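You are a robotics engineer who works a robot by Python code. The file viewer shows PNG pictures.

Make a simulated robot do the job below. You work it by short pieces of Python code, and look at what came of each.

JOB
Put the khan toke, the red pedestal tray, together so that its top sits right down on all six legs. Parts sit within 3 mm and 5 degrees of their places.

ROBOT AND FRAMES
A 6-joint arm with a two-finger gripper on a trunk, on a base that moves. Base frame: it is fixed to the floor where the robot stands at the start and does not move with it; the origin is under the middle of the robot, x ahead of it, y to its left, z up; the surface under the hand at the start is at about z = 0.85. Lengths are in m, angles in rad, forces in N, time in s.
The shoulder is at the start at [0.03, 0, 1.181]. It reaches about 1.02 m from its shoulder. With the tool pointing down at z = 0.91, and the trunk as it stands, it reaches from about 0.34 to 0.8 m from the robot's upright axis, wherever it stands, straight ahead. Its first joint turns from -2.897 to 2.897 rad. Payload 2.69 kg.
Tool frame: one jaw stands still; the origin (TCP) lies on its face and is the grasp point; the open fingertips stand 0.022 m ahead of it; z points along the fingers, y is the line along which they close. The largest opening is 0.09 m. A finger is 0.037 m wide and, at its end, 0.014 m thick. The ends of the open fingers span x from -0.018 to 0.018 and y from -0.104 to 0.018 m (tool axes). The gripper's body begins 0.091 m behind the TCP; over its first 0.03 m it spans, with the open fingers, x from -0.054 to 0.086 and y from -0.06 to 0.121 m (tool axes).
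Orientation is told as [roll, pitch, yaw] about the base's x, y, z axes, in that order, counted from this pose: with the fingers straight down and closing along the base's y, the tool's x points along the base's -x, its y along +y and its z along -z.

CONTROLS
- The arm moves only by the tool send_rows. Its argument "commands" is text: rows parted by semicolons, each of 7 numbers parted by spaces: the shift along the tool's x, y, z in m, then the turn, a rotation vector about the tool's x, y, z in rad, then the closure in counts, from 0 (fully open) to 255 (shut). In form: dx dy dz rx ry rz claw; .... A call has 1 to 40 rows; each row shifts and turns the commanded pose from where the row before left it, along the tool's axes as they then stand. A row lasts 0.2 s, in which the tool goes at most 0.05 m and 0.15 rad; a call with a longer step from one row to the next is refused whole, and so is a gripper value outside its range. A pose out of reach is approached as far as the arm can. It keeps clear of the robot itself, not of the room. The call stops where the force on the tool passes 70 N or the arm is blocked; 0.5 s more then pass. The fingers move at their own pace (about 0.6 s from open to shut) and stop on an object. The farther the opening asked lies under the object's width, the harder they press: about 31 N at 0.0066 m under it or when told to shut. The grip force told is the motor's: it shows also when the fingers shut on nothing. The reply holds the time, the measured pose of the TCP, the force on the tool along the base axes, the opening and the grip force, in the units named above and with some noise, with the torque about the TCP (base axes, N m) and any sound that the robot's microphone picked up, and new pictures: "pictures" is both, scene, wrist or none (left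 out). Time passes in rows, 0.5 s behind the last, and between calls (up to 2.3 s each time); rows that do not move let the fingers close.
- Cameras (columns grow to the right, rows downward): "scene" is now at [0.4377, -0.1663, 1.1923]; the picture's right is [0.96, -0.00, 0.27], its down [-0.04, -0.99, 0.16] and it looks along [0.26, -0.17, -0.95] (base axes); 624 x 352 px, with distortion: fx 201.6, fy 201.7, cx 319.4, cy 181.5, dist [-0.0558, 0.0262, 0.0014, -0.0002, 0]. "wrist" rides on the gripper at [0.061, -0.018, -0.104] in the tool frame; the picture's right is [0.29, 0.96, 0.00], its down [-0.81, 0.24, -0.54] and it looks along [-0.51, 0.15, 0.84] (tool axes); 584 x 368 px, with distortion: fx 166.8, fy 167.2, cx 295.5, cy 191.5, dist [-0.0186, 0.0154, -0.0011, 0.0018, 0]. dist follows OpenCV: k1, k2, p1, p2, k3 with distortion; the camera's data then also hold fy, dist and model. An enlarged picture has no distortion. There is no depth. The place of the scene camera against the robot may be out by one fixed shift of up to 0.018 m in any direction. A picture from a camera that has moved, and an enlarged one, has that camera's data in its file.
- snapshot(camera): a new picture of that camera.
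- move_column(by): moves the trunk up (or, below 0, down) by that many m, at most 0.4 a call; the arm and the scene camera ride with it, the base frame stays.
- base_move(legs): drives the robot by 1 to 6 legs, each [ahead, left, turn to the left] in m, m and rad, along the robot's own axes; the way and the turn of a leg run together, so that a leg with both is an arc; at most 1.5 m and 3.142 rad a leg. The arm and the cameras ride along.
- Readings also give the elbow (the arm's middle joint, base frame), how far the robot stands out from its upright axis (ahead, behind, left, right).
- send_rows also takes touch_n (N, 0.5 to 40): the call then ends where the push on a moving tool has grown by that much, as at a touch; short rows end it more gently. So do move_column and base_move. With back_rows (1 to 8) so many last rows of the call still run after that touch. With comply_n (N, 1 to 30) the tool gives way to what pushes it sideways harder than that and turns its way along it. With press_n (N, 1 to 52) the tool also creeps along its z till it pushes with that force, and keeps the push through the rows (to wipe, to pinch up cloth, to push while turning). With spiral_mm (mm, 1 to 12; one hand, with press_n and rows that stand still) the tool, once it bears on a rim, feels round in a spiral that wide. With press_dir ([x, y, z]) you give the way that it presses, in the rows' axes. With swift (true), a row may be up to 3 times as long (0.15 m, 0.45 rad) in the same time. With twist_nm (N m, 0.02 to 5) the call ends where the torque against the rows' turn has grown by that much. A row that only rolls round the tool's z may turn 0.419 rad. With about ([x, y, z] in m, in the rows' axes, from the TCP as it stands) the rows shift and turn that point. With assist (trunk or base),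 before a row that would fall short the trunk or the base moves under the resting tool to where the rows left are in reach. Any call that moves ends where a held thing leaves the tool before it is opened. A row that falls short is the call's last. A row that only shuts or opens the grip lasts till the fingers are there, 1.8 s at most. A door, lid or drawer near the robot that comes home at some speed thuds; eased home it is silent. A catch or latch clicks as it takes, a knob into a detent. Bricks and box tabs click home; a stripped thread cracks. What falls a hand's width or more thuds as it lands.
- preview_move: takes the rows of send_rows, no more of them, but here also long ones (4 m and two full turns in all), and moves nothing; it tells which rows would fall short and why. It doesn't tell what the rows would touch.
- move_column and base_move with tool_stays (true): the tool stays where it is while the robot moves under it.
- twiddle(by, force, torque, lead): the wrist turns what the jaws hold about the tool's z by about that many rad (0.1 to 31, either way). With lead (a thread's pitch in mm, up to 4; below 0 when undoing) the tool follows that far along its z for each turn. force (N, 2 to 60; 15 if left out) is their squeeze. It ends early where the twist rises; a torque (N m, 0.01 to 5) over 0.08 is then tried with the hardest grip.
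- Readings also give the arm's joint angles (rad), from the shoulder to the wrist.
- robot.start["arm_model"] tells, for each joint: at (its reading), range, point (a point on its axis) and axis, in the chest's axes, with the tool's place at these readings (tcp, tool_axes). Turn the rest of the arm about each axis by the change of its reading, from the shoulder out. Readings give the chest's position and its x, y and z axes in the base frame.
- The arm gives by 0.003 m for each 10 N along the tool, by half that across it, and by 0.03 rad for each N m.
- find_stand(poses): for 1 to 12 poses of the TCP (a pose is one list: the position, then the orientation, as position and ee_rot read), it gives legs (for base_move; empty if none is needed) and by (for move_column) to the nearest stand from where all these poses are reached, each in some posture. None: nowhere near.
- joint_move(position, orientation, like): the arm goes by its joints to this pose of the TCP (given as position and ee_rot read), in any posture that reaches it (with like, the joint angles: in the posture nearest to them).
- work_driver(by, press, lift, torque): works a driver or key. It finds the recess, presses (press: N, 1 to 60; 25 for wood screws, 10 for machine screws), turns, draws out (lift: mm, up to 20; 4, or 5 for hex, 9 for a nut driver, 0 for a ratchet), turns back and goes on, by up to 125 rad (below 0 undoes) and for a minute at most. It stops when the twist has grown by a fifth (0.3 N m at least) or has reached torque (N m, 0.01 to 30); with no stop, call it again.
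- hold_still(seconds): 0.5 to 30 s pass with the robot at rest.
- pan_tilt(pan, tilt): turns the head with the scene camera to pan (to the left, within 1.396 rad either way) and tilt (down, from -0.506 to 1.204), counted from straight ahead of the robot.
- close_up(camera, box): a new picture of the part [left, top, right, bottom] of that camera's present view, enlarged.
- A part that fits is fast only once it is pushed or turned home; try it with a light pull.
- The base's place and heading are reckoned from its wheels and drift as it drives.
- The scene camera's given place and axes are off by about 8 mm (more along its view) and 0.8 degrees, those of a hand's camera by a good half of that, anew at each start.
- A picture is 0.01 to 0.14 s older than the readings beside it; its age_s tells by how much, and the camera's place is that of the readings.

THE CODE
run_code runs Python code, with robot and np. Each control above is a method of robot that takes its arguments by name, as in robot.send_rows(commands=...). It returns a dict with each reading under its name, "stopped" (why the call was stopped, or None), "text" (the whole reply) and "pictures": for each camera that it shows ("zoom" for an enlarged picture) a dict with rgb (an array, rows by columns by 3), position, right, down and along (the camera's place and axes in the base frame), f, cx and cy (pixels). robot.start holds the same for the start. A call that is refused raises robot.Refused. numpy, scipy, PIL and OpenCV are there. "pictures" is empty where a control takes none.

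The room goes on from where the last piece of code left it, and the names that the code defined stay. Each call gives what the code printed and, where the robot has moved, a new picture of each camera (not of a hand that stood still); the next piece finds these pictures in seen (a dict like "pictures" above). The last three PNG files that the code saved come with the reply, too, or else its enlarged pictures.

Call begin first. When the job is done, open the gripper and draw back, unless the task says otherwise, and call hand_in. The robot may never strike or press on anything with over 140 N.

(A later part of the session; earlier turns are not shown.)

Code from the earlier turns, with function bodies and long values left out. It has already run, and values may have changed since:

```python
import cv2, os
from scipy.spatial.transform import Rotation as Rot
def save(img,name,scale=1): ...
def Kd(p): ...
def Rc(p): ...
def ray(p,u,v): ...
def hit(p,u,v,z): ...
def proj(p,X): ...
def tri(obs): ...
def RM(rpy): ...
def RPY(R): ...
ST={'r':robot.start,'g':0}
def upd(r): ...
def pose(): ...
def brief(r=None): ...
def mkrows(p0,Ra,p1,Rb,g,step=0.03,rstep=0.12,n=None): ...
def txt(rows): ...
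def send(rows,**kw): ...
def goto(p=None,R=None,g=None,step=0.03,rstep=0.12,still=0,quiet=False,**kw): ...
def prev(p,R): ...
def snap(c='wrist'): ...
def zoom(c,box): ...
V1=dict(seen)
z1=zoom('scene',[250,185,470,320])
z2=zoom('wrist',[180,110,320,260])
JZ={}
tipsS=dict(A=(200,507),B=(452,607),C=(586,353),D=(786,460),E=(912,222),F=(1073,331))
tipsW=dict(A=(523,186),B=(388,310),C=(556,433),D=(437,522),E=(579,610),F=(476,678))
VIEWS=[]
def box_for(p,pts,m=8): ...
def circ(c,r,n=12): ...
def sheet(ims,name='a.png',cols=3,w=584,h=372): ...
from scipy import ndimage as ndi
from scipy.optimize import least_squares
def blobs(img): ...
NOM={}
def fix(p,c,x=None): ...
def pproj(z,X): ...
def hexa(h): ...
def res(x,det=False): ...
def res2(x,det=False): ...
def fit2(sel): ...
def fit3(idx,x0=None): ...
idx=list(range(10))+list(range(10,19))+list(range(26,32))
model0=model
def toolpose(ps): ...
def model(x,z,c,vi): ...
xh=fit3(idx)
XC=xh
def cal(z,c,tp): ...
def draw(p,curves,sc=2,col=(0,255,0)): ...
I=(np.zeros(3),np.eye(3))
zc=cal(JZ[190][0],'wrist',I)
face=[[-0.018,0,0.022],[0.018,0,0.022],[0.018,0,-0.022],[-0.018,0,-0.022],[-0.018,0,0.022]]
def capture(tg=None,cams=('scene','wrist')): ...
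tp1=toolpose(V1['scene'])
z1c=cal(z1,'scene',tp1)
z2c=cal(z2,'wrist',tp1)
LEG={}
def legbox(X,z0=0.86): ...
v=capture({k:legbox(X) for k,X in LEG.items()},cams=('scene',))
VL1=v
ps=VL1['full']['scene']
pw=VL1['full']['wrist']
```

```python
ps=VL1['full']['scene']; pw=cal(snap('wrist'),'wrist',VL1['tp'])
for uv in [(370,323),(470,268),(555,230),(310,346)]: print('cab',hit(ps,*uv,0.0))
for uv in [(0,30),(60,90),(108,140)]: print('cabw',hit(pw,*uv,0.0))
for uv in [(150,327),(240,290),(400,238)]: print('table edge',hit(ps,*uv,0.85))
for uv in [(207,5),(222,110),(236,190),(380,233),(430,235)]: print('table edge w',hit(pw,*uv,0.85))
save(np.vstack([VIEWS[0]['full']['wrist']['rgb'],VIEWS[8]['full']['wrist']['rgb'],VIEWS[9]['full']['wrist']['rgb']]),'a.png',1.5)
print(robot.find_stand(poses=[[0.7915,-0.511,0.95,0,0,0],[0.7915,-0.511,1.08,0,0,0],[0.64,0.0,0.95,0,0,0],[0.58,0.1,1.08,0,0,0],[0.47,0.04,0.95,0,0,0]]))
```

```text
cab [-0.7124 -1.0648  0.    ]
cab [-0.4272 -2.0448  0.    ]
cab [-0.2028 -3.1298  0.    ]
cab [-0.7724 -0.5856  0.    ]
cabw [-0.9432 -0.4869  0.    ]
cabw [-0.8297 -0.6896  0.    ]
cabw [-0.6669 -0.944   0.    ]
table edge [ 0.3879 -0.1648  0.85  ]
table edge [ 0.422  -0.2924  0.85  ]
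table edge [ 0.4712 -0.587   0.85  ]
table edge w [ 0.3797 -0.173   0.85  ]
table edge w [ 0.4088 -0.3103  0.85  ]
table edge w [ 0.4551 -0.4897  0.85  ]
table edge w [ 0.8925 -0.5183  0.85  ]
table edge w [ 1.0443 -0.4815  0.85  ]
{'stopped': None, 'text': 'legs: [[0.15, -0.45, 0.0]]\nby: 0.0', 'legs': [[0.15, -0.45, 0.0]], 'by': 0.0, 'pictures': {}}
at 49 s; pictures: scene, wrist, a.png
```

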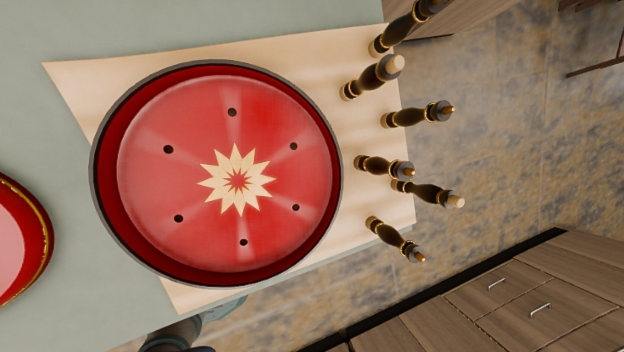

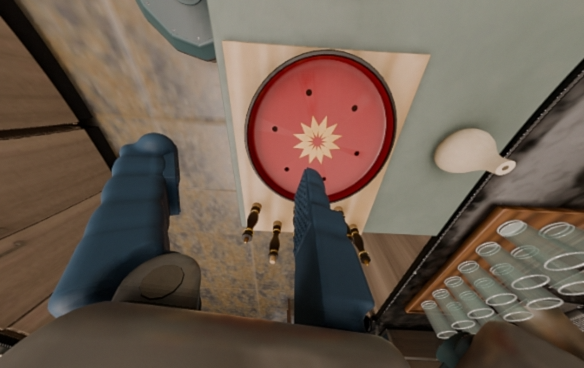

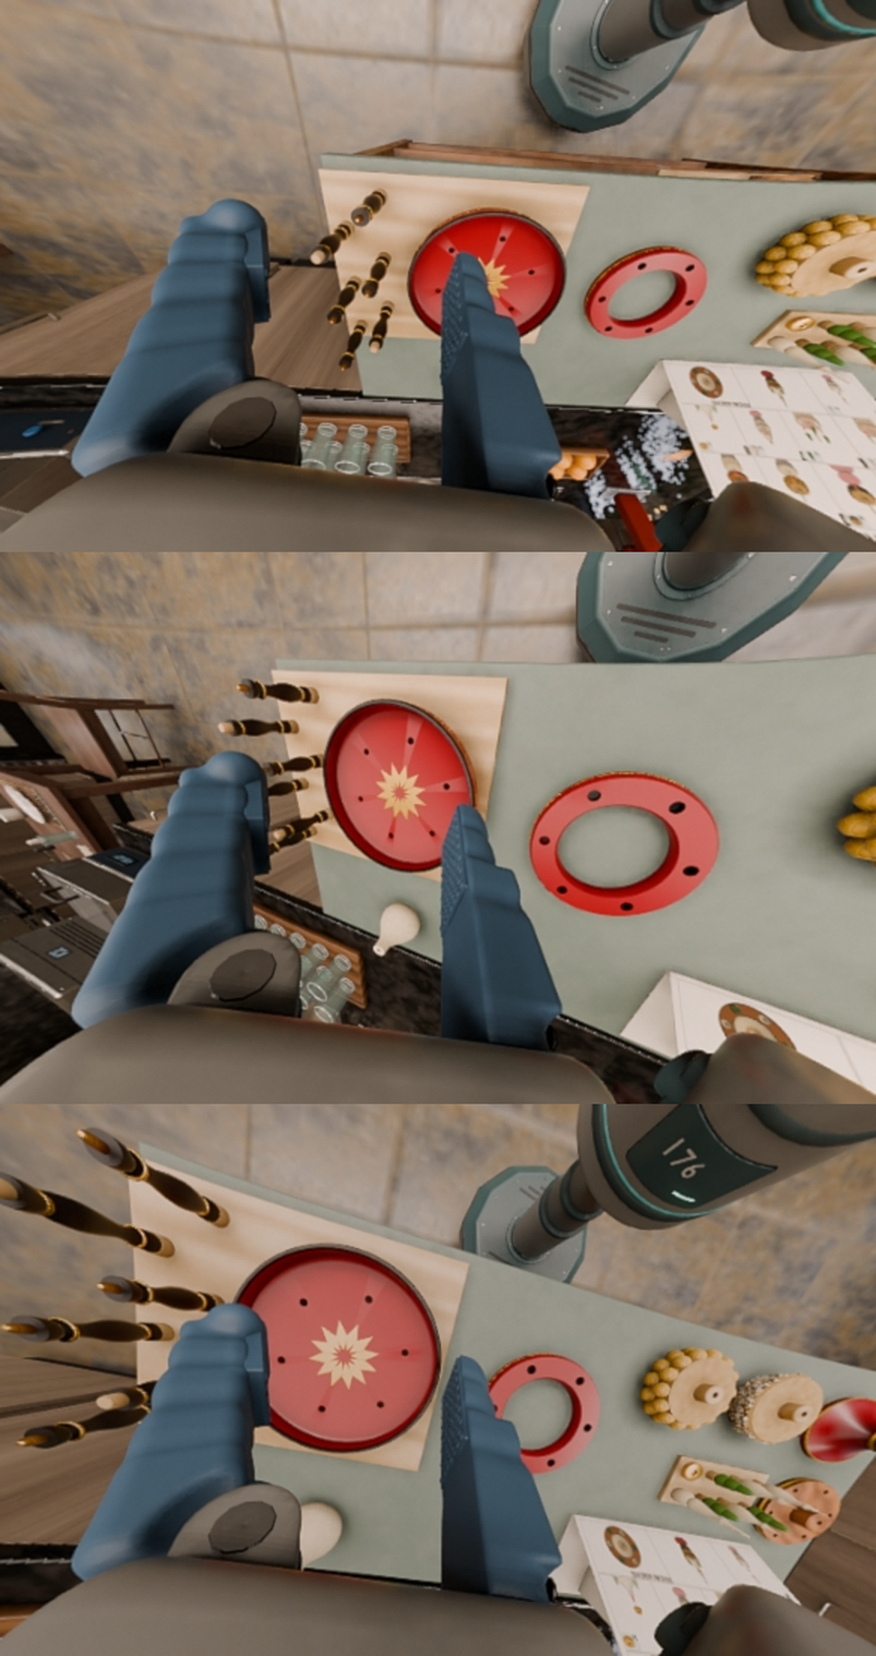

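```python
AM=robot.start['arm_model']; JI=[0,1,3,4,5,6]
RNG=np.array(AM['range'])
def fk(q,chest):
    R=np.eye(3);t=np.zeros(3);pts=[]
    for i in range(7):
        a=np.array(AM['axis'][i]);p=np.array(AM['point'][i]); pts.append(R@p+t+chest)
        if i==2: continue
        Ri=Rot.from_rotvec(a/np.linalg.norm(a)*(q[i]-AM['at'][i])).as_matrix()
        t=t+R@(p-Ri@p);R=R@Ri
    return R@np.array(AM['tcp'])+t+chest,R@np.array(AM['tool_axes']).T,pts
def ik(p,R,chest,q0):
    R=np.array(R,float)
    if R.shape==(3,):R=RM(R)
    def f(y):
        q=np.zeros(7);q[JI]=y;pp,RR,_=fk(q,chest);return np.r_[pp-p,0.3*Rot.from_matrix(RR@R.T).as_rotvec()]
    y0=np.clip(np.array(q0,float)[JI],RNG[JI,0]+1e-3,RNG[JI,1]-1e-3)
    s=least_squares(f,y0,bounds=(RNG[JI,0],RNG[JI,1]));q=np.zeros(7);q[JI]=s.x
    return q,np.linalg.norm(s.fun)
r=ST['r'];print(fk(r['joint angles'],np.array(r['chest position']))[0],r['position'])
def side(az,up,tilt=0):
    # tool z horizontal at azimuth az (tilted down by tilt); up=+1: camera (tool +x) up
    z=np.array([np.cos(az)*np.cos(tilt),np.sin(az)*np.cos(tilt),-np.sin(tilt)])
    x=np.array([0,0,1.])*up; x=x-z*(x@z); x/=np.linalg.norm(x)
    return np.array([x,np.cross(z,x),z]).T
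ch=np.array([0.11,-0.40,1.18])
qd=[0,0.5,0,1.5,0,1.1,0]
for n,p in dict(F=[0.7915,-0.511,0.95],Fup=[0.7915,-0.511,1.1],A=[0.5156,-0.516,0.95],r0=[0.64,0,0.95],r1=[0.62,0.075,1.1],r2=[0.535,0.1,0.95],r4=[0.495,-0.045,0.95]).items(): print(n,*ik(np.array(p),[0,0,0],ch,qd))
for ch in (np.array([0.11,-0.40,1.18]),np.array([0.0,-0.5,1.18]),np.array([0.0,-0.5,1.0]),np.array([0.1,-0.8,1.1])):
  print(ch)
  for az in (0.23,0.6,1.0,1.4,1.8):
    for n,p in dict(B=[0.582,-0.562,0.925],E=[0.726,-0.466,0.925]).items():
        q,e=ik(np.array(p),side(az,-1),ch,[0.3,0.8,0,1.8,0.5,-1.0,0]); print(az,n,q.round(2),round(e,3))
```

```text
[ 0.558  -0.2987  1.1047] [0.5593, -0.2998, 1.1011]
F [ 0.1703  0.9275  0.      1.3271  0.0011  0.8893 -0.1709] 1.3142411159297352e-08
Fup [ 0.1705  0.7489  0.      1.2357  0.0009  1.1592 -0.1708] 1.0178116409652037e-11
A [ 0.3012  0.4825  0.      2.2882  0.0016  0.3733 -0.3026] 4.8004681247462826e-08
r0 [-0.6706  0.8775  0.      1.4294  0.0029  0.8356  0.6686] 1.2978686600019574e-08
r1 [-0.7756  0.7822  0.      1.1709  0.0024  1.1891  0.7747] 2.6886429627947173e-09
r2 [-0.8977  0.8692  0.      1.4458  0.0031  0.8269  0.8957] 8.430885053175282e-12
r4 [-0.7799  0.6316  0.      1.9537  0.0043  0.557   0.7763] 3.3971319273893694e-13
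[ 0.11 -0.4   1.18]
0.23 B [ 0.8   1.2   0.    2.28 -1.05 -1.74 -0.3 ] 0.0
0.23 E [ 0.33  1.18  0.    2.11 -0.56 -1.69 -0.07] 0.0
0.6 B [ 0.88  1.18  0.    2.08 -1.48 -1.58 -0.11] 0.0
0.6 E [ 0.48  1.18  0.    1.93 -1.08 -1.56  0.03] 0.0
1.0 B [ 0.86  1.2   0.    1.81 -1.85 -1.61  0.13] 0.0
1.0 E [ 0.53  1.24  0.    1.64 -1.53 -1.56  0.26] 0.0
1.4 B [ 0.78  1.27  0.    1.51 -2.15 -1.77  0.3 ] 0.0
1.4 E [ 0.5   1.36  0.    1.27 -1.86 -1.73  0.5 ] 0.0
1.8 B [ 0.67  1.37  0.    1.22 -2.39 -2.    0.37] 0.0
1.8 E [ 0.44  1.52  0.    0.83 -2.07 -2.01  0.68] 0.007
[ 0.   -0.5   1.18]
0.23 B [ 0.35  1.18  0.    2.19 -0.59 -1.76 -0.13] 0.0
0.23 E [ 0.05  1.19  0.    1.85 -0.28 -1.48  0.03] 0.0
0.6 B [ 0.5   1.18  0.    2.02 -1.11 -1.59 -0.05] 0.0
0.6 E [ 0.2   1.22  0.    1.71 -0.81 -1.42  0.15] 0.0
1.0 B [ 0.55  1.21  0.    1.75 -1.55 -1.57  0.18] 0.0
1.0 E [ 0.29  1.31  0.    1.41 -1.31 -1.45  0.42] 0.0
1.4 B [ 0.53  1.31  0.    1.41 -1.9  -1.72  0.41] 0.0
1.4 E [ 0.3   1.49  0.    0.92 -1.66 -1.66  0.73] 0.0
1.8 B [ 0.45  1.46  0.    1.   -2.13 -1.98  0.57] 0.0
1.8 E [ 0.27  1.79  0.    0.2  -1.78 -1.96  1.1 ] 0.029
[ 0.  -0.5  1. ]
0.23 B [ 0.35  0.66  0.    2.42 -0.58 -1.52  0.03] 0.0
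0.23 E [ 0.05  0.76  0.    2.05 -0.29 -1.26  0.09] 0.0
0.6 B [ 0.5   0.71  0.    2.23 -1.11 -1.48  0.18] 0.0
0.6 E [ 0.2   0.82  0.    1.9  -0.85 -1.28  0.31] 0.0
1.0 B [ 0.55  0.8   0.    1.94 -1.56 -1.56  0.4 ] 0.0
1.0 E [ 0.29  0.93  0.    1.61 -1.33 -1.41  0.58] 0.0
1.4 B [ 0.53  0.93  0.    1.61 -1.87 -1.77  0.57] 0.0
1.4 E [ 0.3   1.12  0.    1.18 -1.65 -1.67  0.84] 0.0
1.8 B [ 0.45  1.07  0.    1.28 -2.08 -2.01  0.67] 0.01
1.8 E [ 0.26  1.43  0.    0.5  -1.75 -2.01  1.18] 0.007
[ 0.1 -0.8  1.1]
0.23 B [-0.69  0.98  0.    2.46  0.47 -1.83  0.13] 0.0
0.23 E [-0.65  1.    0.    1.99  0.42 -1.42 -0.06] 0.0
0.6 B [-0.38  0.99  0.    2.48 -0.23 -1.89 -0.07] 0.0
0.6 E [-0.46  0.99  0.    2.02 -0.14 -1.44  0.02] 0.0
1.0 B [-0.11  0.96  0.    2.36 -0.9  -1.68 -0.14] 0.0
1.0 E [-0.27  1.02  0.    1.9  -0.74 -1.4   0.15] 0.0
1.4 B [-0.01  0.97  0.    2.12 -1.39 -1.56  0.05] 0.0
1.4 E [-0.17  1.1   0.    1.63 -1.25 -1.43  0.4 ] 0.0
1.8 B [-0.01  1.04  0.    1.83 -1.78 -1.63  0.27] 0.0
1.8 E [-0.15  1.24  0.    1.23 -1.63 -1.62  0.67] 0.0
at 49 s; pictures: none, as the robot has not moved
```

```python
for v in VIEWS[:6]+VIEWS[10:11]: print(v['r']['position'],v['r']['ee_rot'],v['r']['stands out'])
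goto([0.5,-0.05,1.15],[0,0,-0.6])
r=upd(robot.base_move(legs=[[0.088,-0.40,0]])); print(r['text'])
```

```text
[0.4672, -0.4195, 1.1626] [-0.001, -0.002, 0.0] [0.533, 0.27, 0.27, 0.527]
[0.5516, -0.2497, 1.1187] [0.001, -0.002, 0.599] [0.627, 0.27, 0.27, 0.348]
[0.5196, -0.1495, 1.1207] [-0.003, 0.002, 0.002] [0.586, 0.27, 0.27, 0.27]
[0.5501, -0.1008, 1.1177] [-0.004, 0.002, -0.799] [0.684, 0.27, 0.27, 0.27]
[0.5501, -0.1198, 1.1218] [0.007, 0.002, -1.572] [0.672, 0.27, 0.27, 0.27]
[0.5495, -0.1491, 1.1192] [-0.001, -0.005, -2.498] [0.653, 0.27, 0.27, 0.286]
[0.5204, -0.1499, 1.1206] [0.008, 0.007, 1.503] [0.628, 0.27, 0.27, 0.27]
t 51.4 pos [0.4981, -0.0509, 1.148] rot [0.003, -0.001, -0.593] F [0.5, 0.2, -0.5] M [0.0, -0.02, 0.02] open 0.0896 ff 0.1 q [0.108, 0.241, 0.0, 1.925, 0.002, 0.969, 0.485] STOP None []
t: 54.2
position: [0.5872, -0.4503, 1.1483]
ee_rot: [0.003, 0.001, -0.596]
wrist_force: [-0.2, -0.2, 0.1]
moment: [-0.01, 0.0, -0.01]
opening: 0.0896
finger_force: 0.0
joint angles: [0.108, 0.241, 0.0, 1.923, 0.003, 0.97, 0.485]
elbow: [0.2566, -0.4096, 1.5644]
trunk travel left (down, up): [-0.25, 0.29]
robot x, y, heading: [0.0875, -0.3984, -0.003]
stands out: [0.621, 0.27, 0.27, 0.27]
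chest position: [0.0925, -0.4004, 1.1806]
chest axes: [[1.0, 0.0002, -0.0026], [-0.0002, 1.0, 0.0004], [0.0026, -0.0004, 1.0]]
head pan, tilt: [-0.272, 0.168]
at 54 s; pictures: scene, wrist
```

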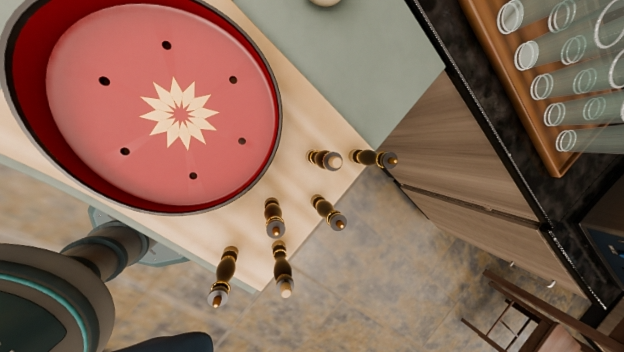

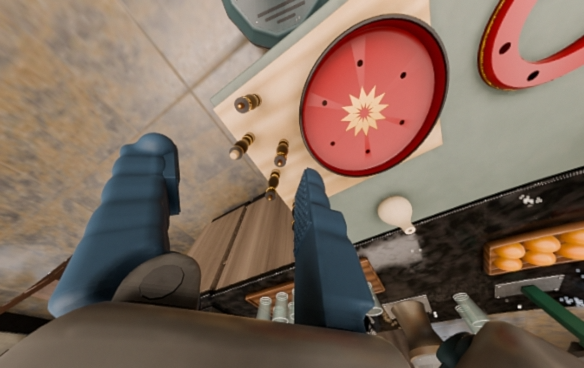

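```python
HX={'tray':XC[:5].copy(),'ring':XC[5:10].copy()}
def tgt(n): h=HX[n]; return circ(h[:3],0.1)
def locate(n,zs,free=(0,1,2,4),tol=0.02,h0=None):
    h=(HX[n] if h0 is None else h0).copy(); H=hexa(h); ob=[]
    for z in zs:
        for u,w,a in blobs(z['rgb']):
            X=hit(z,u,w,h[2]); d=np.linalg.norm(H-X,axis=1); k=d.argmin()
            if d[k]<tol: ob.append((z,k,u,w))
    free=list(free)
    def f(y):
        hh=h.copy();hh[free]=y;H=hexa(hh)
        return np.concatenate([(pproj(z,H[k])[0]-[u,w])/z['f']*((H[k]-z['position'])@z['along'])*1000 for z,k,u,w in ob])
    s=least_squares(f,h[free],loss='soft_l1',f_scale=0.3,x_scale=0.001); h[free]=s.x
    print(n,len(ob),h,'rms',np.sqrt((s.fun**2).mean()).round(2)); return h
HX['tray'][3]=HX['ring'][3]=0.086
va=capture({'tray':tgt('tray'),'legs':sum([legbox(X) for X in LEG.values()],[])})
goto([0.56,-0.15,1.12],[0,0,0.3])
vb=capture({'tray':tgt('tray'),'ring':tgt('ring')})
for c in ('scene','wrist'):
    locate('tray',[va['z'][(c,'tray')]]);locate('tray',[vb['z'][(c,'tray')]]);locate('ring',[vb['z'][(c,'ring')]])
print(HX)
```

```text
t 58.2 pos [0.5598, -0.1501, 1.1214] rot [0.002, 0.003, 0.302] F [-0.2, 0.4, -0.1] M [-0.04, 0.01, -0.01] open 0.0896 ff 0.0 q [-0.515, 0.351, 0.0, 1.845, 0.002, 0.944, 0.213] STOP None []
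tray 6 [ 0.6045 -0.3093  0.8798  0.086   0.0094] rms 0.04
tray 5 [ 0.6046 -0.3094  0.8798  0.086   0.0093] rms 0.03
ring 6 [ 0.5568  0.0122  0.8719  0.086  -0.272 ] rms 0.05
tray 6 [ 0.6046 -0.3093  0.8798  0.086   0.0089] rms 0.06
tray 6 [ 0.6046 -0.3094  0.8795  0.086   0.0092] rms 0.04
ring 5 [ 0.5569  0.0123  0.8718  0.086  -0.2719] rms 0.05
{'tray': array([ 0.6041, -0.3068,  0.88  ,  0.086 ,  0.0094]), 'ring': array([ 0.5563,  0.0146,  0.8719,  0.086 , -0.2718])}
at 59 s; pictures: scene, wrist, 167_zoom.png, 169_zoom.png, 170_zoom.png
```

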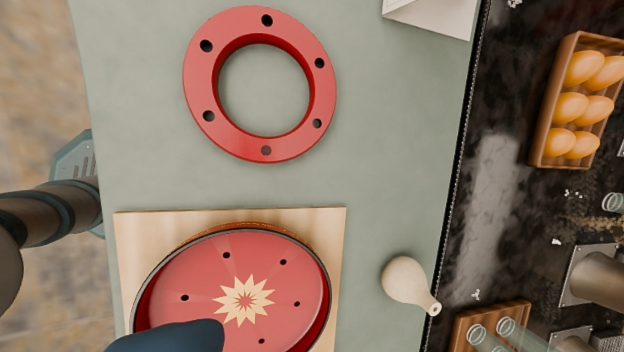

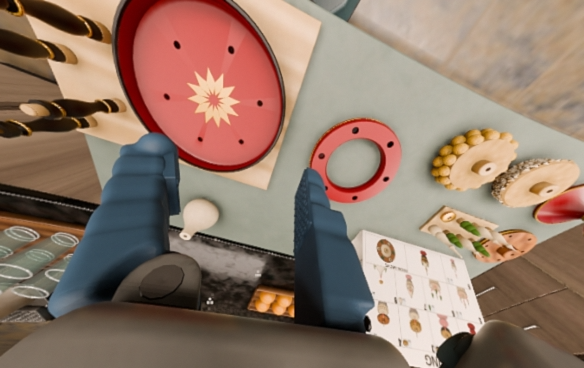

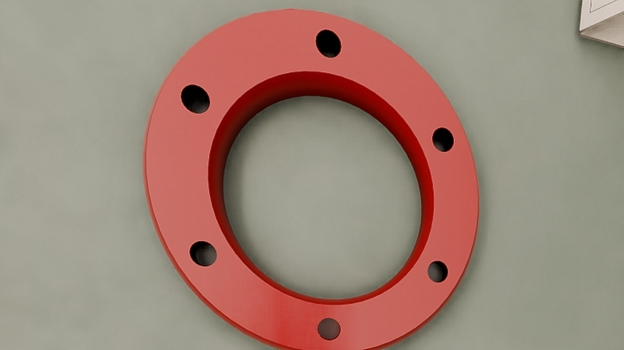

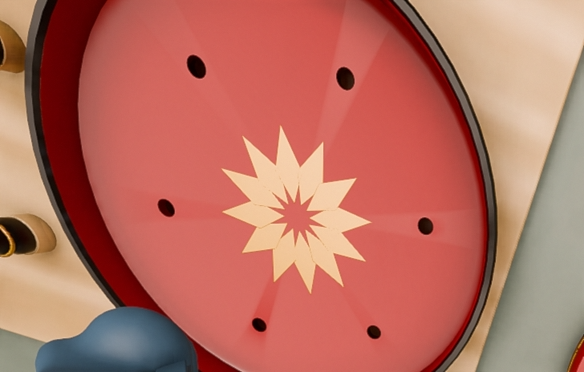

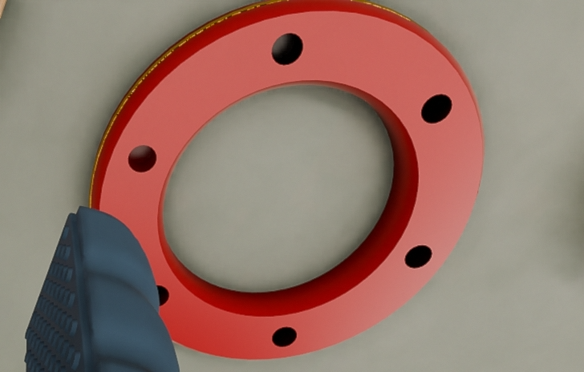

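```python
HX['tray']=locate('tray',[va['z'][('scene','tray')],vb['z'][('scene','tray')],vb['z'][('wrist','tray')]]);HX['ring']=locate('ring',[vb['z'][(c,'ring')] for c in ('scene','wrist')])
for k in LEG: LEG[k]=LEG[k]+[0.0005,-0.0026,0]
def pathq(wps,q=None,show=True):
    p,R=pose(); q=np.array(ST['r']['joint angles']) if q is None else q; ch=np.array(ST['r']['chest position'])
    for p1,R1 in wps:
        R1=np.array(R1,float); R1=RM(R1) if R1.shape==(3,) else R1
        rv=Rot.from_matrix(R.T@R1).as_rotvec(); n=max(2,int(np.linalg.norm(rv)/0.2),int(np.linalg.norm(p1-p)/0.05)); worst=0;jump=0
        for s in np.linspace(0,1,n+1)[1:]:
            q2,e=ik(p+(np.array(p1)-p)*s,R@Rot.from_rotvec(rv*s).as_matrix(),ch,q); worst=max(worst,e);jump=max(jump,abs(q2-q).max());q=q2
        p,R=np.array(p1),R1
        if show: pts=fk(q,ch)[2];print(np.round(p,3),'q',q.round(2),'err %.4f jump %.2f'%(worst,jump),'elbow',pts[3].round(2),'wrist',pts[5].round(2))
    return q
az=1.45
pathq([([0.56,-0.68,1.15],[0,0,az+0.3]),([0.56,-0.68,1.15],side(az,-1)),([0.55,-0.68,0.95],side(az,-1))])
print()
pathq([([0.56,-0.68,1.15],[0,0,az-np.pi]),([0.56,-0.68,1.15],side(az,1)),([0.55,-0.68,0.95],side(az,1)),([0.582,-0.565,0.93],side(az,1)),([0.726,-0.468,0.94],side(az,1))])
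```

```text
tray 17 [ 0.6045 -0.3093  0.8799  0.086   0.0093] rms 0.07
ring 11 [ 0.5568  0.0122  0.8719  0.086  -0.272 ] rms 0.05
[ 0.56 -0.68  1.15] q [ 0.57  0.37  0.    1.74 -0.    1.03 -2.32] err 0.0000 jump 0.27 elbow [ 0.27 -0.5   1.55] wrist [ 0.56 -0.68  1.39]
[ 0.56 -0.68  1.15] q [ 0.9   0.93  0.    1.43  0.98  2.01 -2.52] err 0.0303 jump 0.19 elbow [ 0.33 -0.67  1.39] wrist [ 0.52 -0.9   1.16]
[ 0.55 -0.68  0.95] q [ 0.91  1.36  0.    1.16  0.88  2.   -2.67] err 0.0194 jump 0.11 elbow [ 0.37 -0.72  1.23] wrist [ 0.52 -0.92  0.95]

[ 0.56 -0.68  1.15] q [ 0.57  0.37  0.    1.74 -0.    1.03  1.12] err 0.0000 jump 0.12 elbow [ 0.27 -0.5   1.55] wrist [ 0.56 -0.68  1.39]
[ 0.56 -0.68  1.15] q [0.9  0.93 0.   1.43 0.98 2.01 0.62] err 0.0303 jump 0.21 elbow [ 0.33 -0.67  1.39] wrist [ 0.52 -0.9   1.16]
[ 0.55 -0.68  0.95] q [0.91 1.36 0.   1.16 0.88 2.   0.47] err 0.0194 jump 0.11 elbow [ 0.37 -0.72  1.23] wrist [ 0.52 -0.92  0.95]
[ 0.582 -0.565  0.93 ] q [0.75 1.3  0.   1.42 0.99 1.82 0.35] err 0.0000 jump 0.15 elbow [ 0.41 -0.67  1.25] wrist [ 0.55 -0.8   0.93]
[ 0.726 -0.468  0.94 ] q [0.49 1.37 0.   1.15 1.27 1.78 0.58] err 0.0000 jump 0.12 elbow [ 0.48 -0.59  1.22] wrist [ 0.7  -0.7   0.94]
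at 59 s; pictures: none, as the robot has not moved
```

```python
az=1.1
W=[([0.56,-0.62,1.15],[0,0,-1.0]),([0.56,-0.64,1.15],[0,0,az-np.pi]),([0.56,-0.66,1.12],side(az,1)),([0.53,-0.67,0.96],side(az,1))]
q=pathq(W)
if abs(q[5])<1.95:
    for p,R in W[:3]:
        r=goto(p,R)
        if r['stopped']:break
```

```text
[ 0.56 -0.62  1.15] q [0.47 0.3  0.   1.84 0.   1.   0.53] err 0.0000 jump 0.12 elbow [ 0.26 -0.47  1.56] wrist [ 0.56 -0.62  1.39]
[ 0.56 -0.64  1.15] q [0.5  0.32 0.   1.81 0.   1.01 1.54] err 0.0000 jump 0.20 elbow [ 0.26 -0.48  1.55] wrist [ 0.56 -0.64  1.39]
[ 0.56 -0.66  1.12] q [0.96 0.88 0.   1.67 1.15 1.84 0.54] err 0.0000 jump 0.26 elbow [ 0.31 -0.67  1.41] wrist [ 0.45 -0.87  1.12]
[ 0.53 -0.67  0.96] q [1.01 1.2  0.   1.55 1.06 1.77 0.34] err 0.0000 jump 0.11 elbow [ 0.33 -0.73  1.29] wrist [ 0.42 -0.88  0.96]
t 63.0 pos [0.561, -0.6209, 1.1466] rot [0.005, -0.001, -0.995] F [-0.5, -0.5, 0.2] M [-0.02, 0.0, -0.03] open 0.0896 ff 0.1 q [0.466, 0.293, 0.0, 1.852, 0.005, 0.991, 0.527] STOP None []
t 65.2 pos [0.5591, -0.6395, 1.1503] rot [-0.004, -0.001, -2.05] F [-0.5, -0.3, -0.7] M [-0.01, -0.05, 0.01] open 0.0896 ff 0.0 q [0.499, 0.309, 0.0, 1.819, -0.003, 1.016, 1.552] STOP None []
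t 68.5 pos [0.5598, -0.661, 1.1199] rot [2.251, 1.564, 0.212] F [0.2, -0.4, 0.0] M [0.02, -0.01, -0.04] open 0.0896 ff 0.2 q [0.956, 0.871, 0.0, 1.684, 1.155, 1.836, 0.524] STOP None []
at 68 s; pictures: scene, wrist
```

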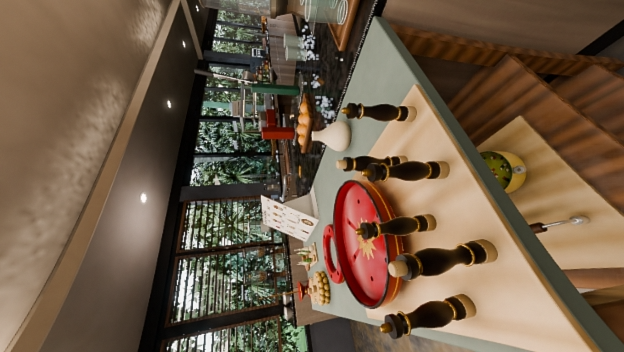

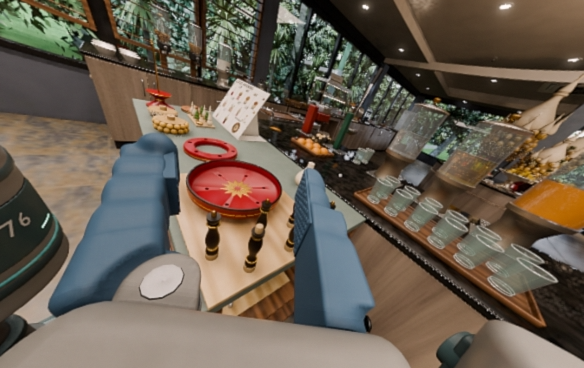

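```python
def tpose(): return toolpose(snap('scene'))
pose_read=pose
r=goto([0.52,-0.67,0.95],side(1.1,1))
TR=HX['tray']
vs=capture({'A':legbox(LEG['A']),'B':legbox(LEG['B']),'tray':circ([TR[0],TR[1],0.86],0.15)+circ([TR[0],TR[1],0.92],0.15)},cams=('scene',))
for k,z in vs['z'].items(): save(z['rgb'],'s_%s.png'%k[1],2)
```

```text
t 70.1 pos [0.5199, -0.6697, 0.9515] rot [-1.612, 1.566, 2.633] F [0.0, -0.1, 0.0] M [0.03, -0.01, 0.01] open 0.0896 ff 0.1 q [1.025, 1.204, 0.0, 1.578, 1.042, 1.758, 0.311] STOP None []
at 71 s; pictures: scene, wrist, s_A.png, s_B.png, s_tray.png
```

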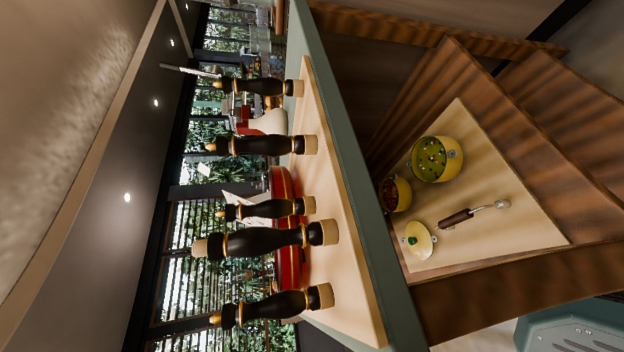

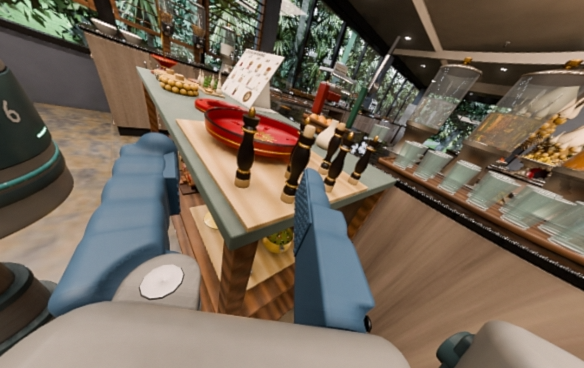

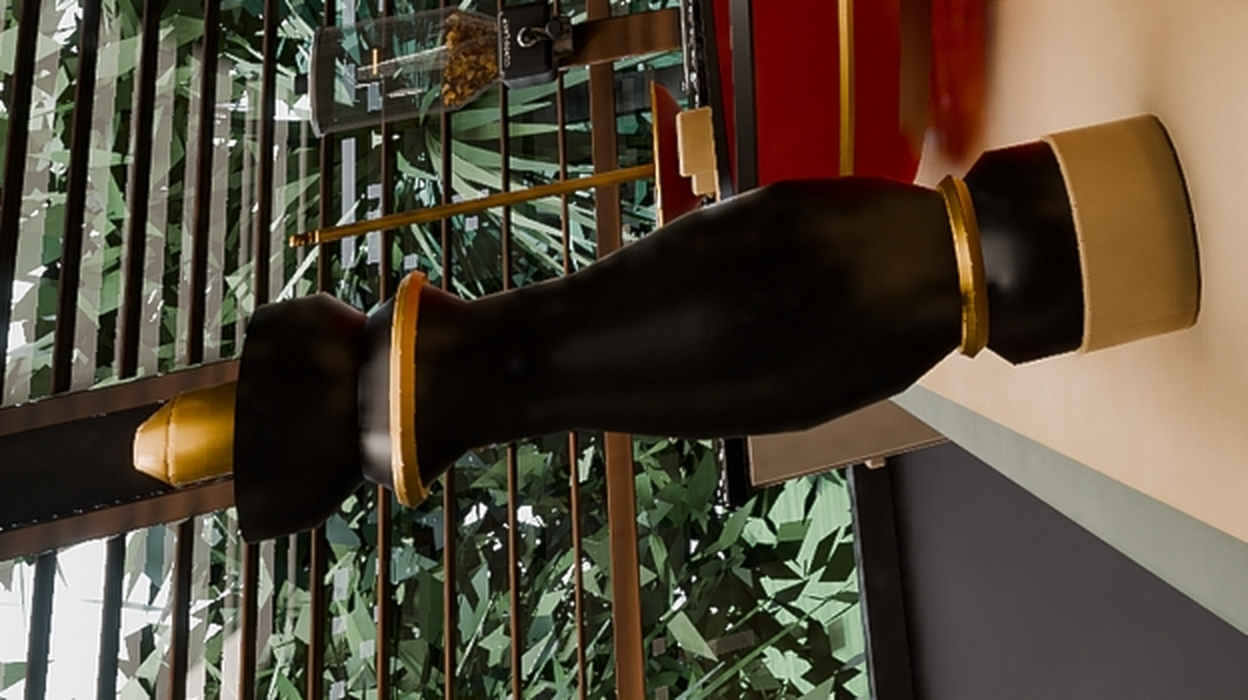

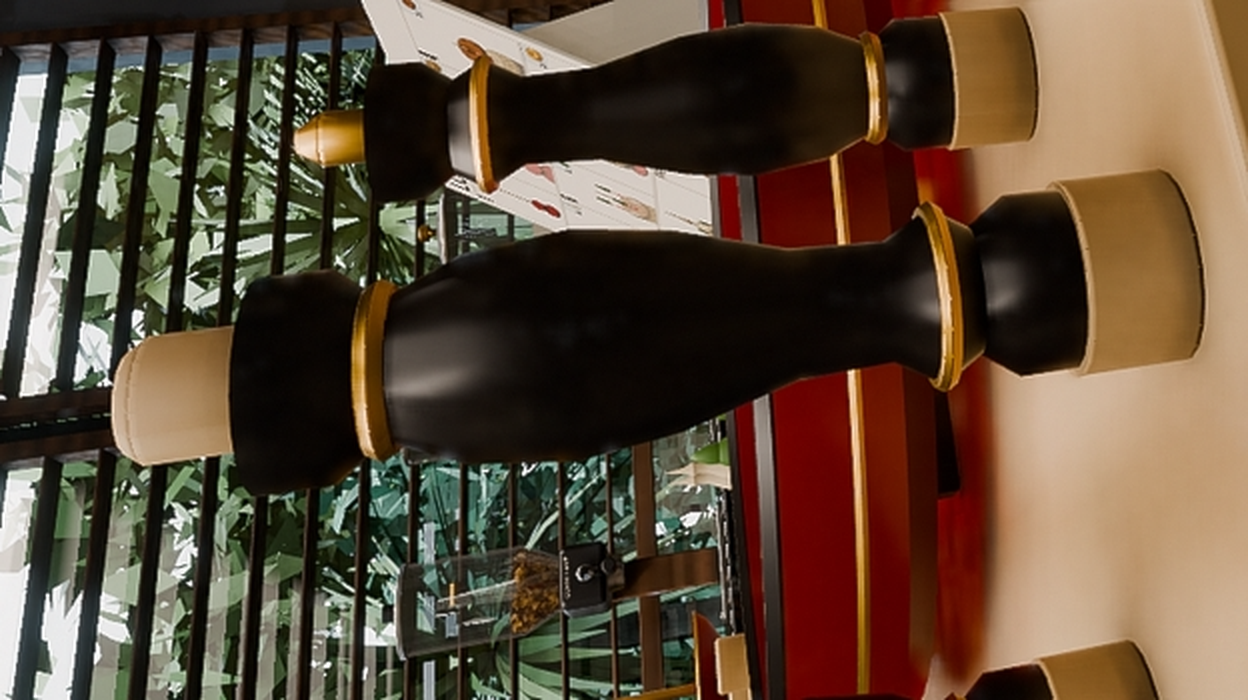

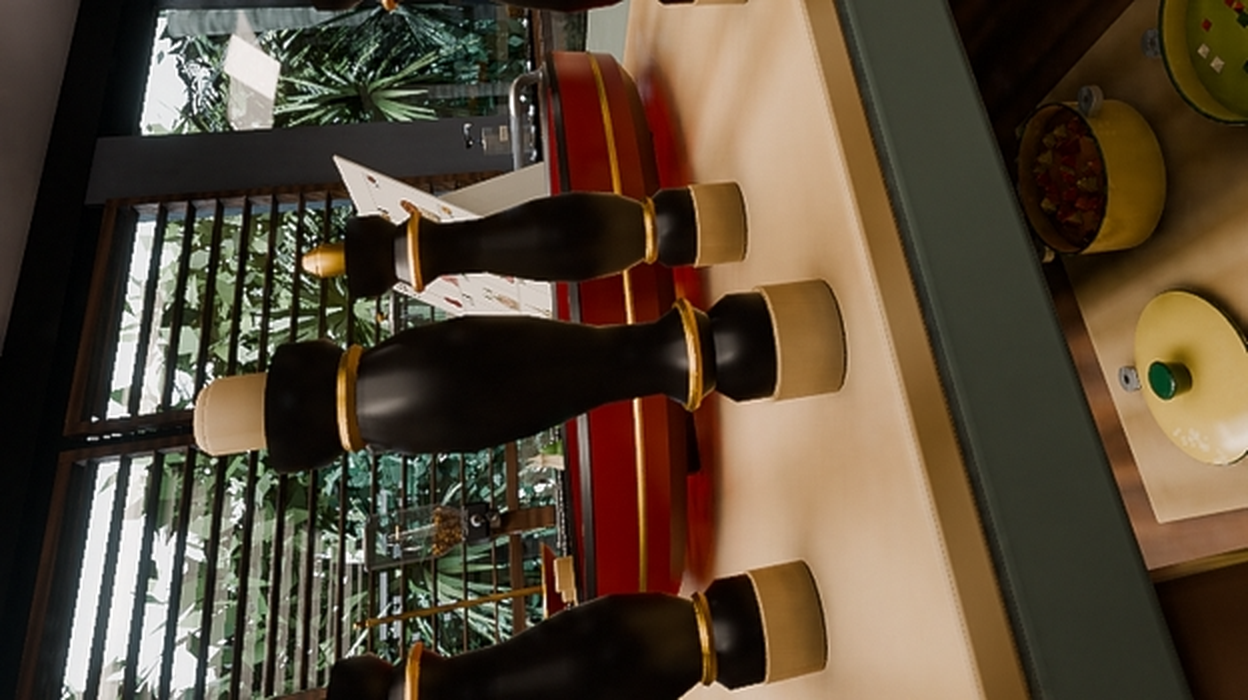

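```python
def rz(z,u,v,ax,sc=2):
    o,w=ray(z,(u+.5)/sc-.5,(v+.5)/sc-.5); wh=w[:2]/np.linalg.norm(w[:2]); d=np.array(ax[:2])-o[:2]
    t=d@wh; return round(float(wh[0]*d[1]-wh[1]*d[0])*1000,1), round(float(o[2]+w[2]*t/np.linalg.norm(w[:2])),4)
zA=vs['z'][('scene','A')];zB=vs['z'][('scene','B')]
up=[(137,432),(178,395),(236,383),(252,306),(325,292),(366,316),(415,272),(480,298),(800,179),(860,177),(950,176),(990,150),(1045,141),(1045,137),(1150,114)]
lo=[(137,468),(175,486),(235,476),(245,543),(318,526),(362,482),(412,507),(560,430),(715,437),(810,425),(972,357),(1015,364),(1083,351),(1195,322)]
print([rz(zA,*p,LEG['A']) for p in up]);print([rz(zA,*p,LEG['A']) for p in lo])
up=[(130,350),(146,337),(232,327),(255,280),(330,270),(382,281),(570,231),(640,231),(800,248),(925,202),(1005,196),(1053,184),(1170,170)]
lo=[(122,452),(140,464),(233,457),(250,494),(325,486),(377,459),(490,463),(580,460),(830,373),(945,390),(1020,375),(1082,375),(1192,356)]
print([rz(zB,*p,LEG['B']) for p in up]);print([rz(zB,*p,LEG['B']) for p in lo])
zT=vs['z'][('scene','tray')]
for p in [(545,55),(555,52),(592,52),(612,56),(632,72)]: print(rz(zT,*p,TR))
# hole sizes
for n in ('ring','tray'):
    z=vb['z'][('scene',n)]
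    for u,w,a in blobs(z['rgb']):
        X=[hit(z,u+du,w+dw,HX[n][2]) for du,dw in((0,0),(1,0),(0,1))]; A=np.linalg.norm(np.cross(X[1]-X[0],X[2]-X[0]))*a; print(n,round(2000*np.sqrt(A/np.pi),2),end='; ')
```

```text
[(1.3, 0.9821), (4.0, 0.9781), (4.0, 0.9721), (11.3, 0.9706), (11.2, 0.9627), (7.9, 0.9582), (11.4, 0.9528), (7.3, 0.9455), (12.9, 0.9067), (11.8, 0.8992), (9.8, 0.8877), (11.8, 0.882), (11.5, 0.8746), (12.0, 0.8745), (12.2, 0.8599)]
[(-2.1, 0.9819), (-4.6, 0.9778), (-5.0, 0.9717), (-11.4, 0.9703), (-11.5, 0.9628), (-8.3, 0.9584), (-11.8, 0.953), (-7.8, 0.9368), (-12.1, 0.9194), (-13.2, 0.9084), (-10.3, 0.888), (-12.0, 0.8829), (-12.4, 0.8742), (-12.2, 0.8592)]
[(5.5, 0.9828), (6.7, 0.9812), (6.6, 0.9725), (11.6, 0.9701), (11.7, 0.9622), (9.8, 0.9567), (13.0, 0.9356), (12.1, 0.9275), (7.7, 0.9083), (11.6, 0.8921), (11.1, 0.8815), (12.0, 0.8749), (12.0, 0.8584)]
[(-5.3, 0.9833), (-6.8, 0.9815), (-7.5, 0.9723), (-11.6, 0.9704), (-12.0, 0.9628), (-9.9, 0.9575), (-12.2, 0.9455), (-13.4, 0.9356), (-7.7, 0.906), (-11.8, 0.892), (-11.3, 0.8823), (-12.5, 0.8742), (-12.2, 0.8591)]
(133.9, 0.9095)
(135.1, 0.9049)
(134.4, 0.8876)
(132.1, 0.8781)
(123.9, 0.8685)
ring 15.13; ring 15.17; ring 15.15; ring 15.16; ring 15.05; ring 14.99; tray 10.73; tray 10.79; tray 10.77; tray 10.87; tray 10.8;
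at 71 s; pictures: none, as the robot has not moved
```

```python
PROF=np.array([(-11.5,0.01),(-11.5,5.4),(-9.8,6.9),(0,7),(0,11.7),(8.5,11.8),(12.3,8.9),(13.6,10),(15,9.2),(25,11.9),(34.5,13.1),(44,12.1),(62.5,7.8),(71,7.5),(78.5,11.6),(83.8,8.1),(88.3,11.3),(97,11.3),(97,4.5),(103.5,4.3),(107.6,1.7),(107.6,0.01)])/1000
def dens(P,ds=0.0005):
    o=[]
    for a,b in zip(P[:-1],P[1:]):
        n=max(1,int(np.linalg.norm(b-a)/ds)); o+=[a+(b-a)*i/n for i in range(n)]
    return np.array(o+[P[-1]])
PD=dens(PROF); TH=np.linspace(0,2*np.pi,120,endpoint=False)
def surf(P): return np.stack([P[:,1:2]*np.cos(TH),P[:,1:2]*np.sin(TH),P[:,0:1]+0*TH],-1)
SD=surf(PD).reshape(-1,3); SP=surf(PROF)
from scipy.spatial import cKDTree
def frame(a):
    a=np.array(a,float)/np.linalg.norm(a); x=np.cross([0.3,1,0.1],a); x/=np.linalg.norm(x); return np.array([x,np.cross(a,x),a]).T
def legsil(z,o,F):
    H,W=z['rgb'].shape[:2]; S=3; m=np.zeros((H*S,W*S),np.uint8)
    uv=(pproj(z,SP.reshape(-1,3)@F.T+o).reshape(len(PROF),-1,2)+.5)*S-.5
    for i in range(len(PROF)-1):
        cv2.fillConvexPoly(m,cv2.convexHull(np.round(np.vstack([uv[i],uv[i+1]])).astype(np.int32)),255)
    cs=cv2.findContours(m,cv2.RETR_EXTERNAL,cv2.CHAIN_APPROX_NONE)[0]
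    if not cs: return np.zeros((0,3)),np.zeros((0,2))
    c=max(cs,key=len)[:,0].astype(float)
    t=np.roll(c,-9,0)-np.roll(c,9,0); n=np.c_[-t[:,1],t[:,0]]; n/=np.linalg.norm(n,axis=1,keepdims=True)+1e-9
    c=(c[::9]+.5)/S-.5;n=n[::9]
    ok=(c[:,0]>3)&(c[:,1]>3)&(c[:,0]<W-4)&(c[:,1]<H-4); c=c[ok];n=n[ok]
    d,i=cKDTree(pproj(z,SD@F.T+o)).query(c); return SD[i],n
def fitleg(zs,o,a,free=(0,1,2,3,4),hr=(-0.0005,0.0975),rng=(3.0,2.0,1.0,0.7),show=None,prior=None):
    o=np.array(o,float);F=frame(a);free=list(free)
    for rg in rng:
        ob=[]
        for z in zs:
            P,n=legsil(z,o,F); k=(P[:,2]>=hr[0])&(P[:,2]<=hr[1])&(np.hypot(P[:,0],P[:,1])>0.0072); P=P[k];n=n[k]
            if not len(P): continue
            X=P@F.T+o; uv=pproj(z,X); ppm=z['f']/((X-z['position'])@z['along'])/1000
            ts=np.linspace(-1,1,41); pts=uv[:,None]+n[:,None]*(ts[None,:,None]*rg*ppm[:,None,None])
            im=z['rgb'].astype(np.float32); Rr=cv2.GaussianBlur(im[:,:,0],(0,0),0.8)
            smp=lambda A,p: ndi.map_coordinates(A,[p[...,1],p[...,0]],order=1,mode='nearest')
            g=smp(Rr,pts+n[:,None])-smp(Rr,pts-n[:,None]); j=g.argmax(1); gm=g.max(1); e=pts[np.arange(len(P)),j]
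            ins=e-n*4; Ri,Bi=smp(im[:,:,0],ins),smp(im[:,:,2],ins)
            good=(gm>14)&(j>0)&(j<40)&(Ri<75)&(Bi<Ri+10)
            ob.append((z,P[good],n[good],e[good],ppm[good]))
        mid=np.array([0,0,0.05])
        def upd_(y):
            x=np.zeros(5);x[free]=y; F2=F@Rot.from_rotvec([x[3],x[4],0]).as_matrix(); return o+F@(x[:3]+mid)-F2@mid,F2
        def f(y):
            o2,F2=upd_(y); return np.concatenate([((pproj(z,P@F2.T+o2)-e)*n).sum(1)/ppm for z,P,n,e,ppm in ob if len(P)]+[y*(30 if prior is None else prior)*np.array([1,1,1,.05,.05])[free]])
        s=least_squares(f,np.zeros(len(free)),loss='cauchy',f_scale=0.3,x_scale=0.001); o,F=upd_(s.x)
    info=([len(b[1]) for b in ob],round(float(np.median(abs(s.fun))),3))
    if show is not None:
        for z,P,n,e,ppm in ob:
            im=z['rgb'].copy(); P2,_=legsil(z,o,F)
            for u in pproj(z,P2@F.T+o): cv2.circle(im,tuple(np.round(u*16).astype(int)),10,(0,255,0),-1,cv2.LINE_AA,4)
            for u in e: cv2.circle(im,tuple(np.round(u*16).astype(int)),10,(0,255,255),-1,cv2.LINE_AA,4)
            show.append(im)
    return o,F[:,2],info
sh=[]
zl=va['z'][('scene','legs')]
print(fitleg([zA,zl],[*LEG['A'][:2],0.8745],[0,0,1],show=sh))
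print(fitleg([zB,zl],[*LEG['B'][:2],0.9715],[0,0,-1],show=sh))
sheet(sh,cols=2,w=780,h=438)
```

```text
(array([ 0.5159, -0.519 ,  0.8746]), array([-0.0021, -0.0005,  1.    ]), ([240, 29], 0.195))
(array([ 0.5823, -0.5652,  0.9718]), array([ 0.0013,  0.0055, -1.    ]), ([214, 32], 0.168))
at 71 s; pictures: a.png
```

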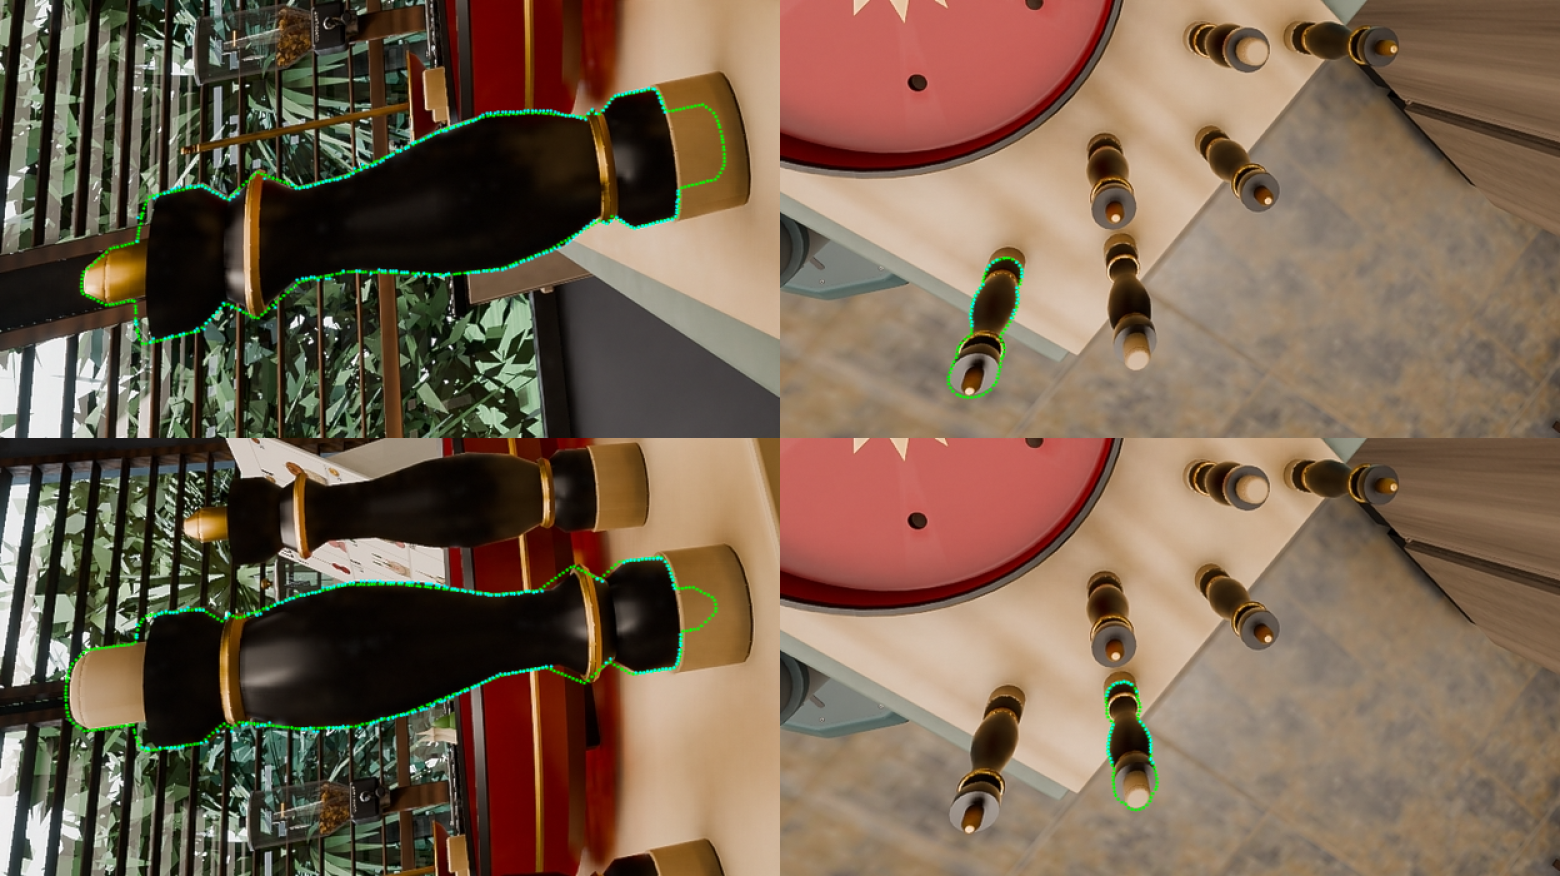

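```python
PROF=np.array([(-12,0.01),(-12,5.4),(-10.2,6.9),(0,7),(0,11.7),(8.5,11.8),(12.3,8.9),(13.6,10),(15,9.2),(25,11.9),(34.5,13.1),(44,12.1),(62.5,7.8),(71,7.5),(78.3,11.6),(83.6,8.1),(88,11.3),(96,11.3),(96,4.5),(103.3,4.3),(107.6,1.7),(107.6,0.01)])/1000
PD=dens(PROF);SD=surf(PD).reshape(-1,3); SP=surf(PROF)
vs2=capture({k:legbox(LEG[k]) for k in 'CDF'},cams=('scene',))
LP={}
for k in 'ABCDEF':
    zs=[zl]+([vs['z'][('scene',k)]] if k in 'AB' else [vs2['z'][('scene',k)]] if k in 'CDF' else [])
    inv=k in 'BE'
    o,a,inf=fitleg(zs,[*LEG[k][:2],0.9705 if inv else 0.8745],[0,0,-1 if inv else 1],free=(0,1)); LP[k]=o; print(k,o,LEG[k],inf)
pw=cal(snap('wrist'),'wrist',vs2['tp']);ps=vs2['full']['scene']
print('table corner',hit(pw,230,243,0.85),'board',hit(pw,228,232,0.8595),hit(ps,305,55,0.8595))
r=goto([0.52,-0.67,0.905],side(1.1,1))
vt=capture({'tray':circ([TR[0],TR[1],0.855],0.13)+circ([TR[0],TR[1],0.89],0.13)},cams=('scene',))
save(np.rot90(vt['z'][('scene','tray')]['rgb'],-1),'a.png',2.5)
```

```text
A [ 0.5158 -0.519   0.8745] [ 0.5161 -0.5187  0.9819] ([29, 241], 0.224)
B [ 0.5824 -0.5649  0.9705] [ 0.5825 -0.5647  0.9806] ([32, 242], 0.203)
C [ 0.6208 -0.4937  0.8745] [ 0.6209 -0.4936  0.9815] ([8, 247], 0.171)
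D [ 0.6875 -0.5393  0.8745] [ 0.6879 -0.5399  0.9808] ([17, 215], 0.233)
E [ 0.7266 -0.469   0.9705] [ 0.7264 -0.4687  0.9804] ([8], 0.117)
F [ 0.7925 -0.5138  0.8745] [ 0.792  -0.5136  0.9816] ([31, 237], 0.193)
table corner [ 0.4818 -0.6273  0.85  ] board [ 0.4802 -0.6184  0.8595] [ 0.8188 -0.5489  0.8595]
t 72.0 pos [0.52, -0.6695, 0.9047] rot [0.924, 1.57, -1.113] F [-0.6, 0.4, 0.1] M [-0.03, 0.03, 0.02] open 0.0896 ff 0.1 q [1.025, 1.307, 0.0, 1.503, 1.038, 1.742, 0.281] STOP None []
at 73 s; pictures: scene, wrist, a.png
```

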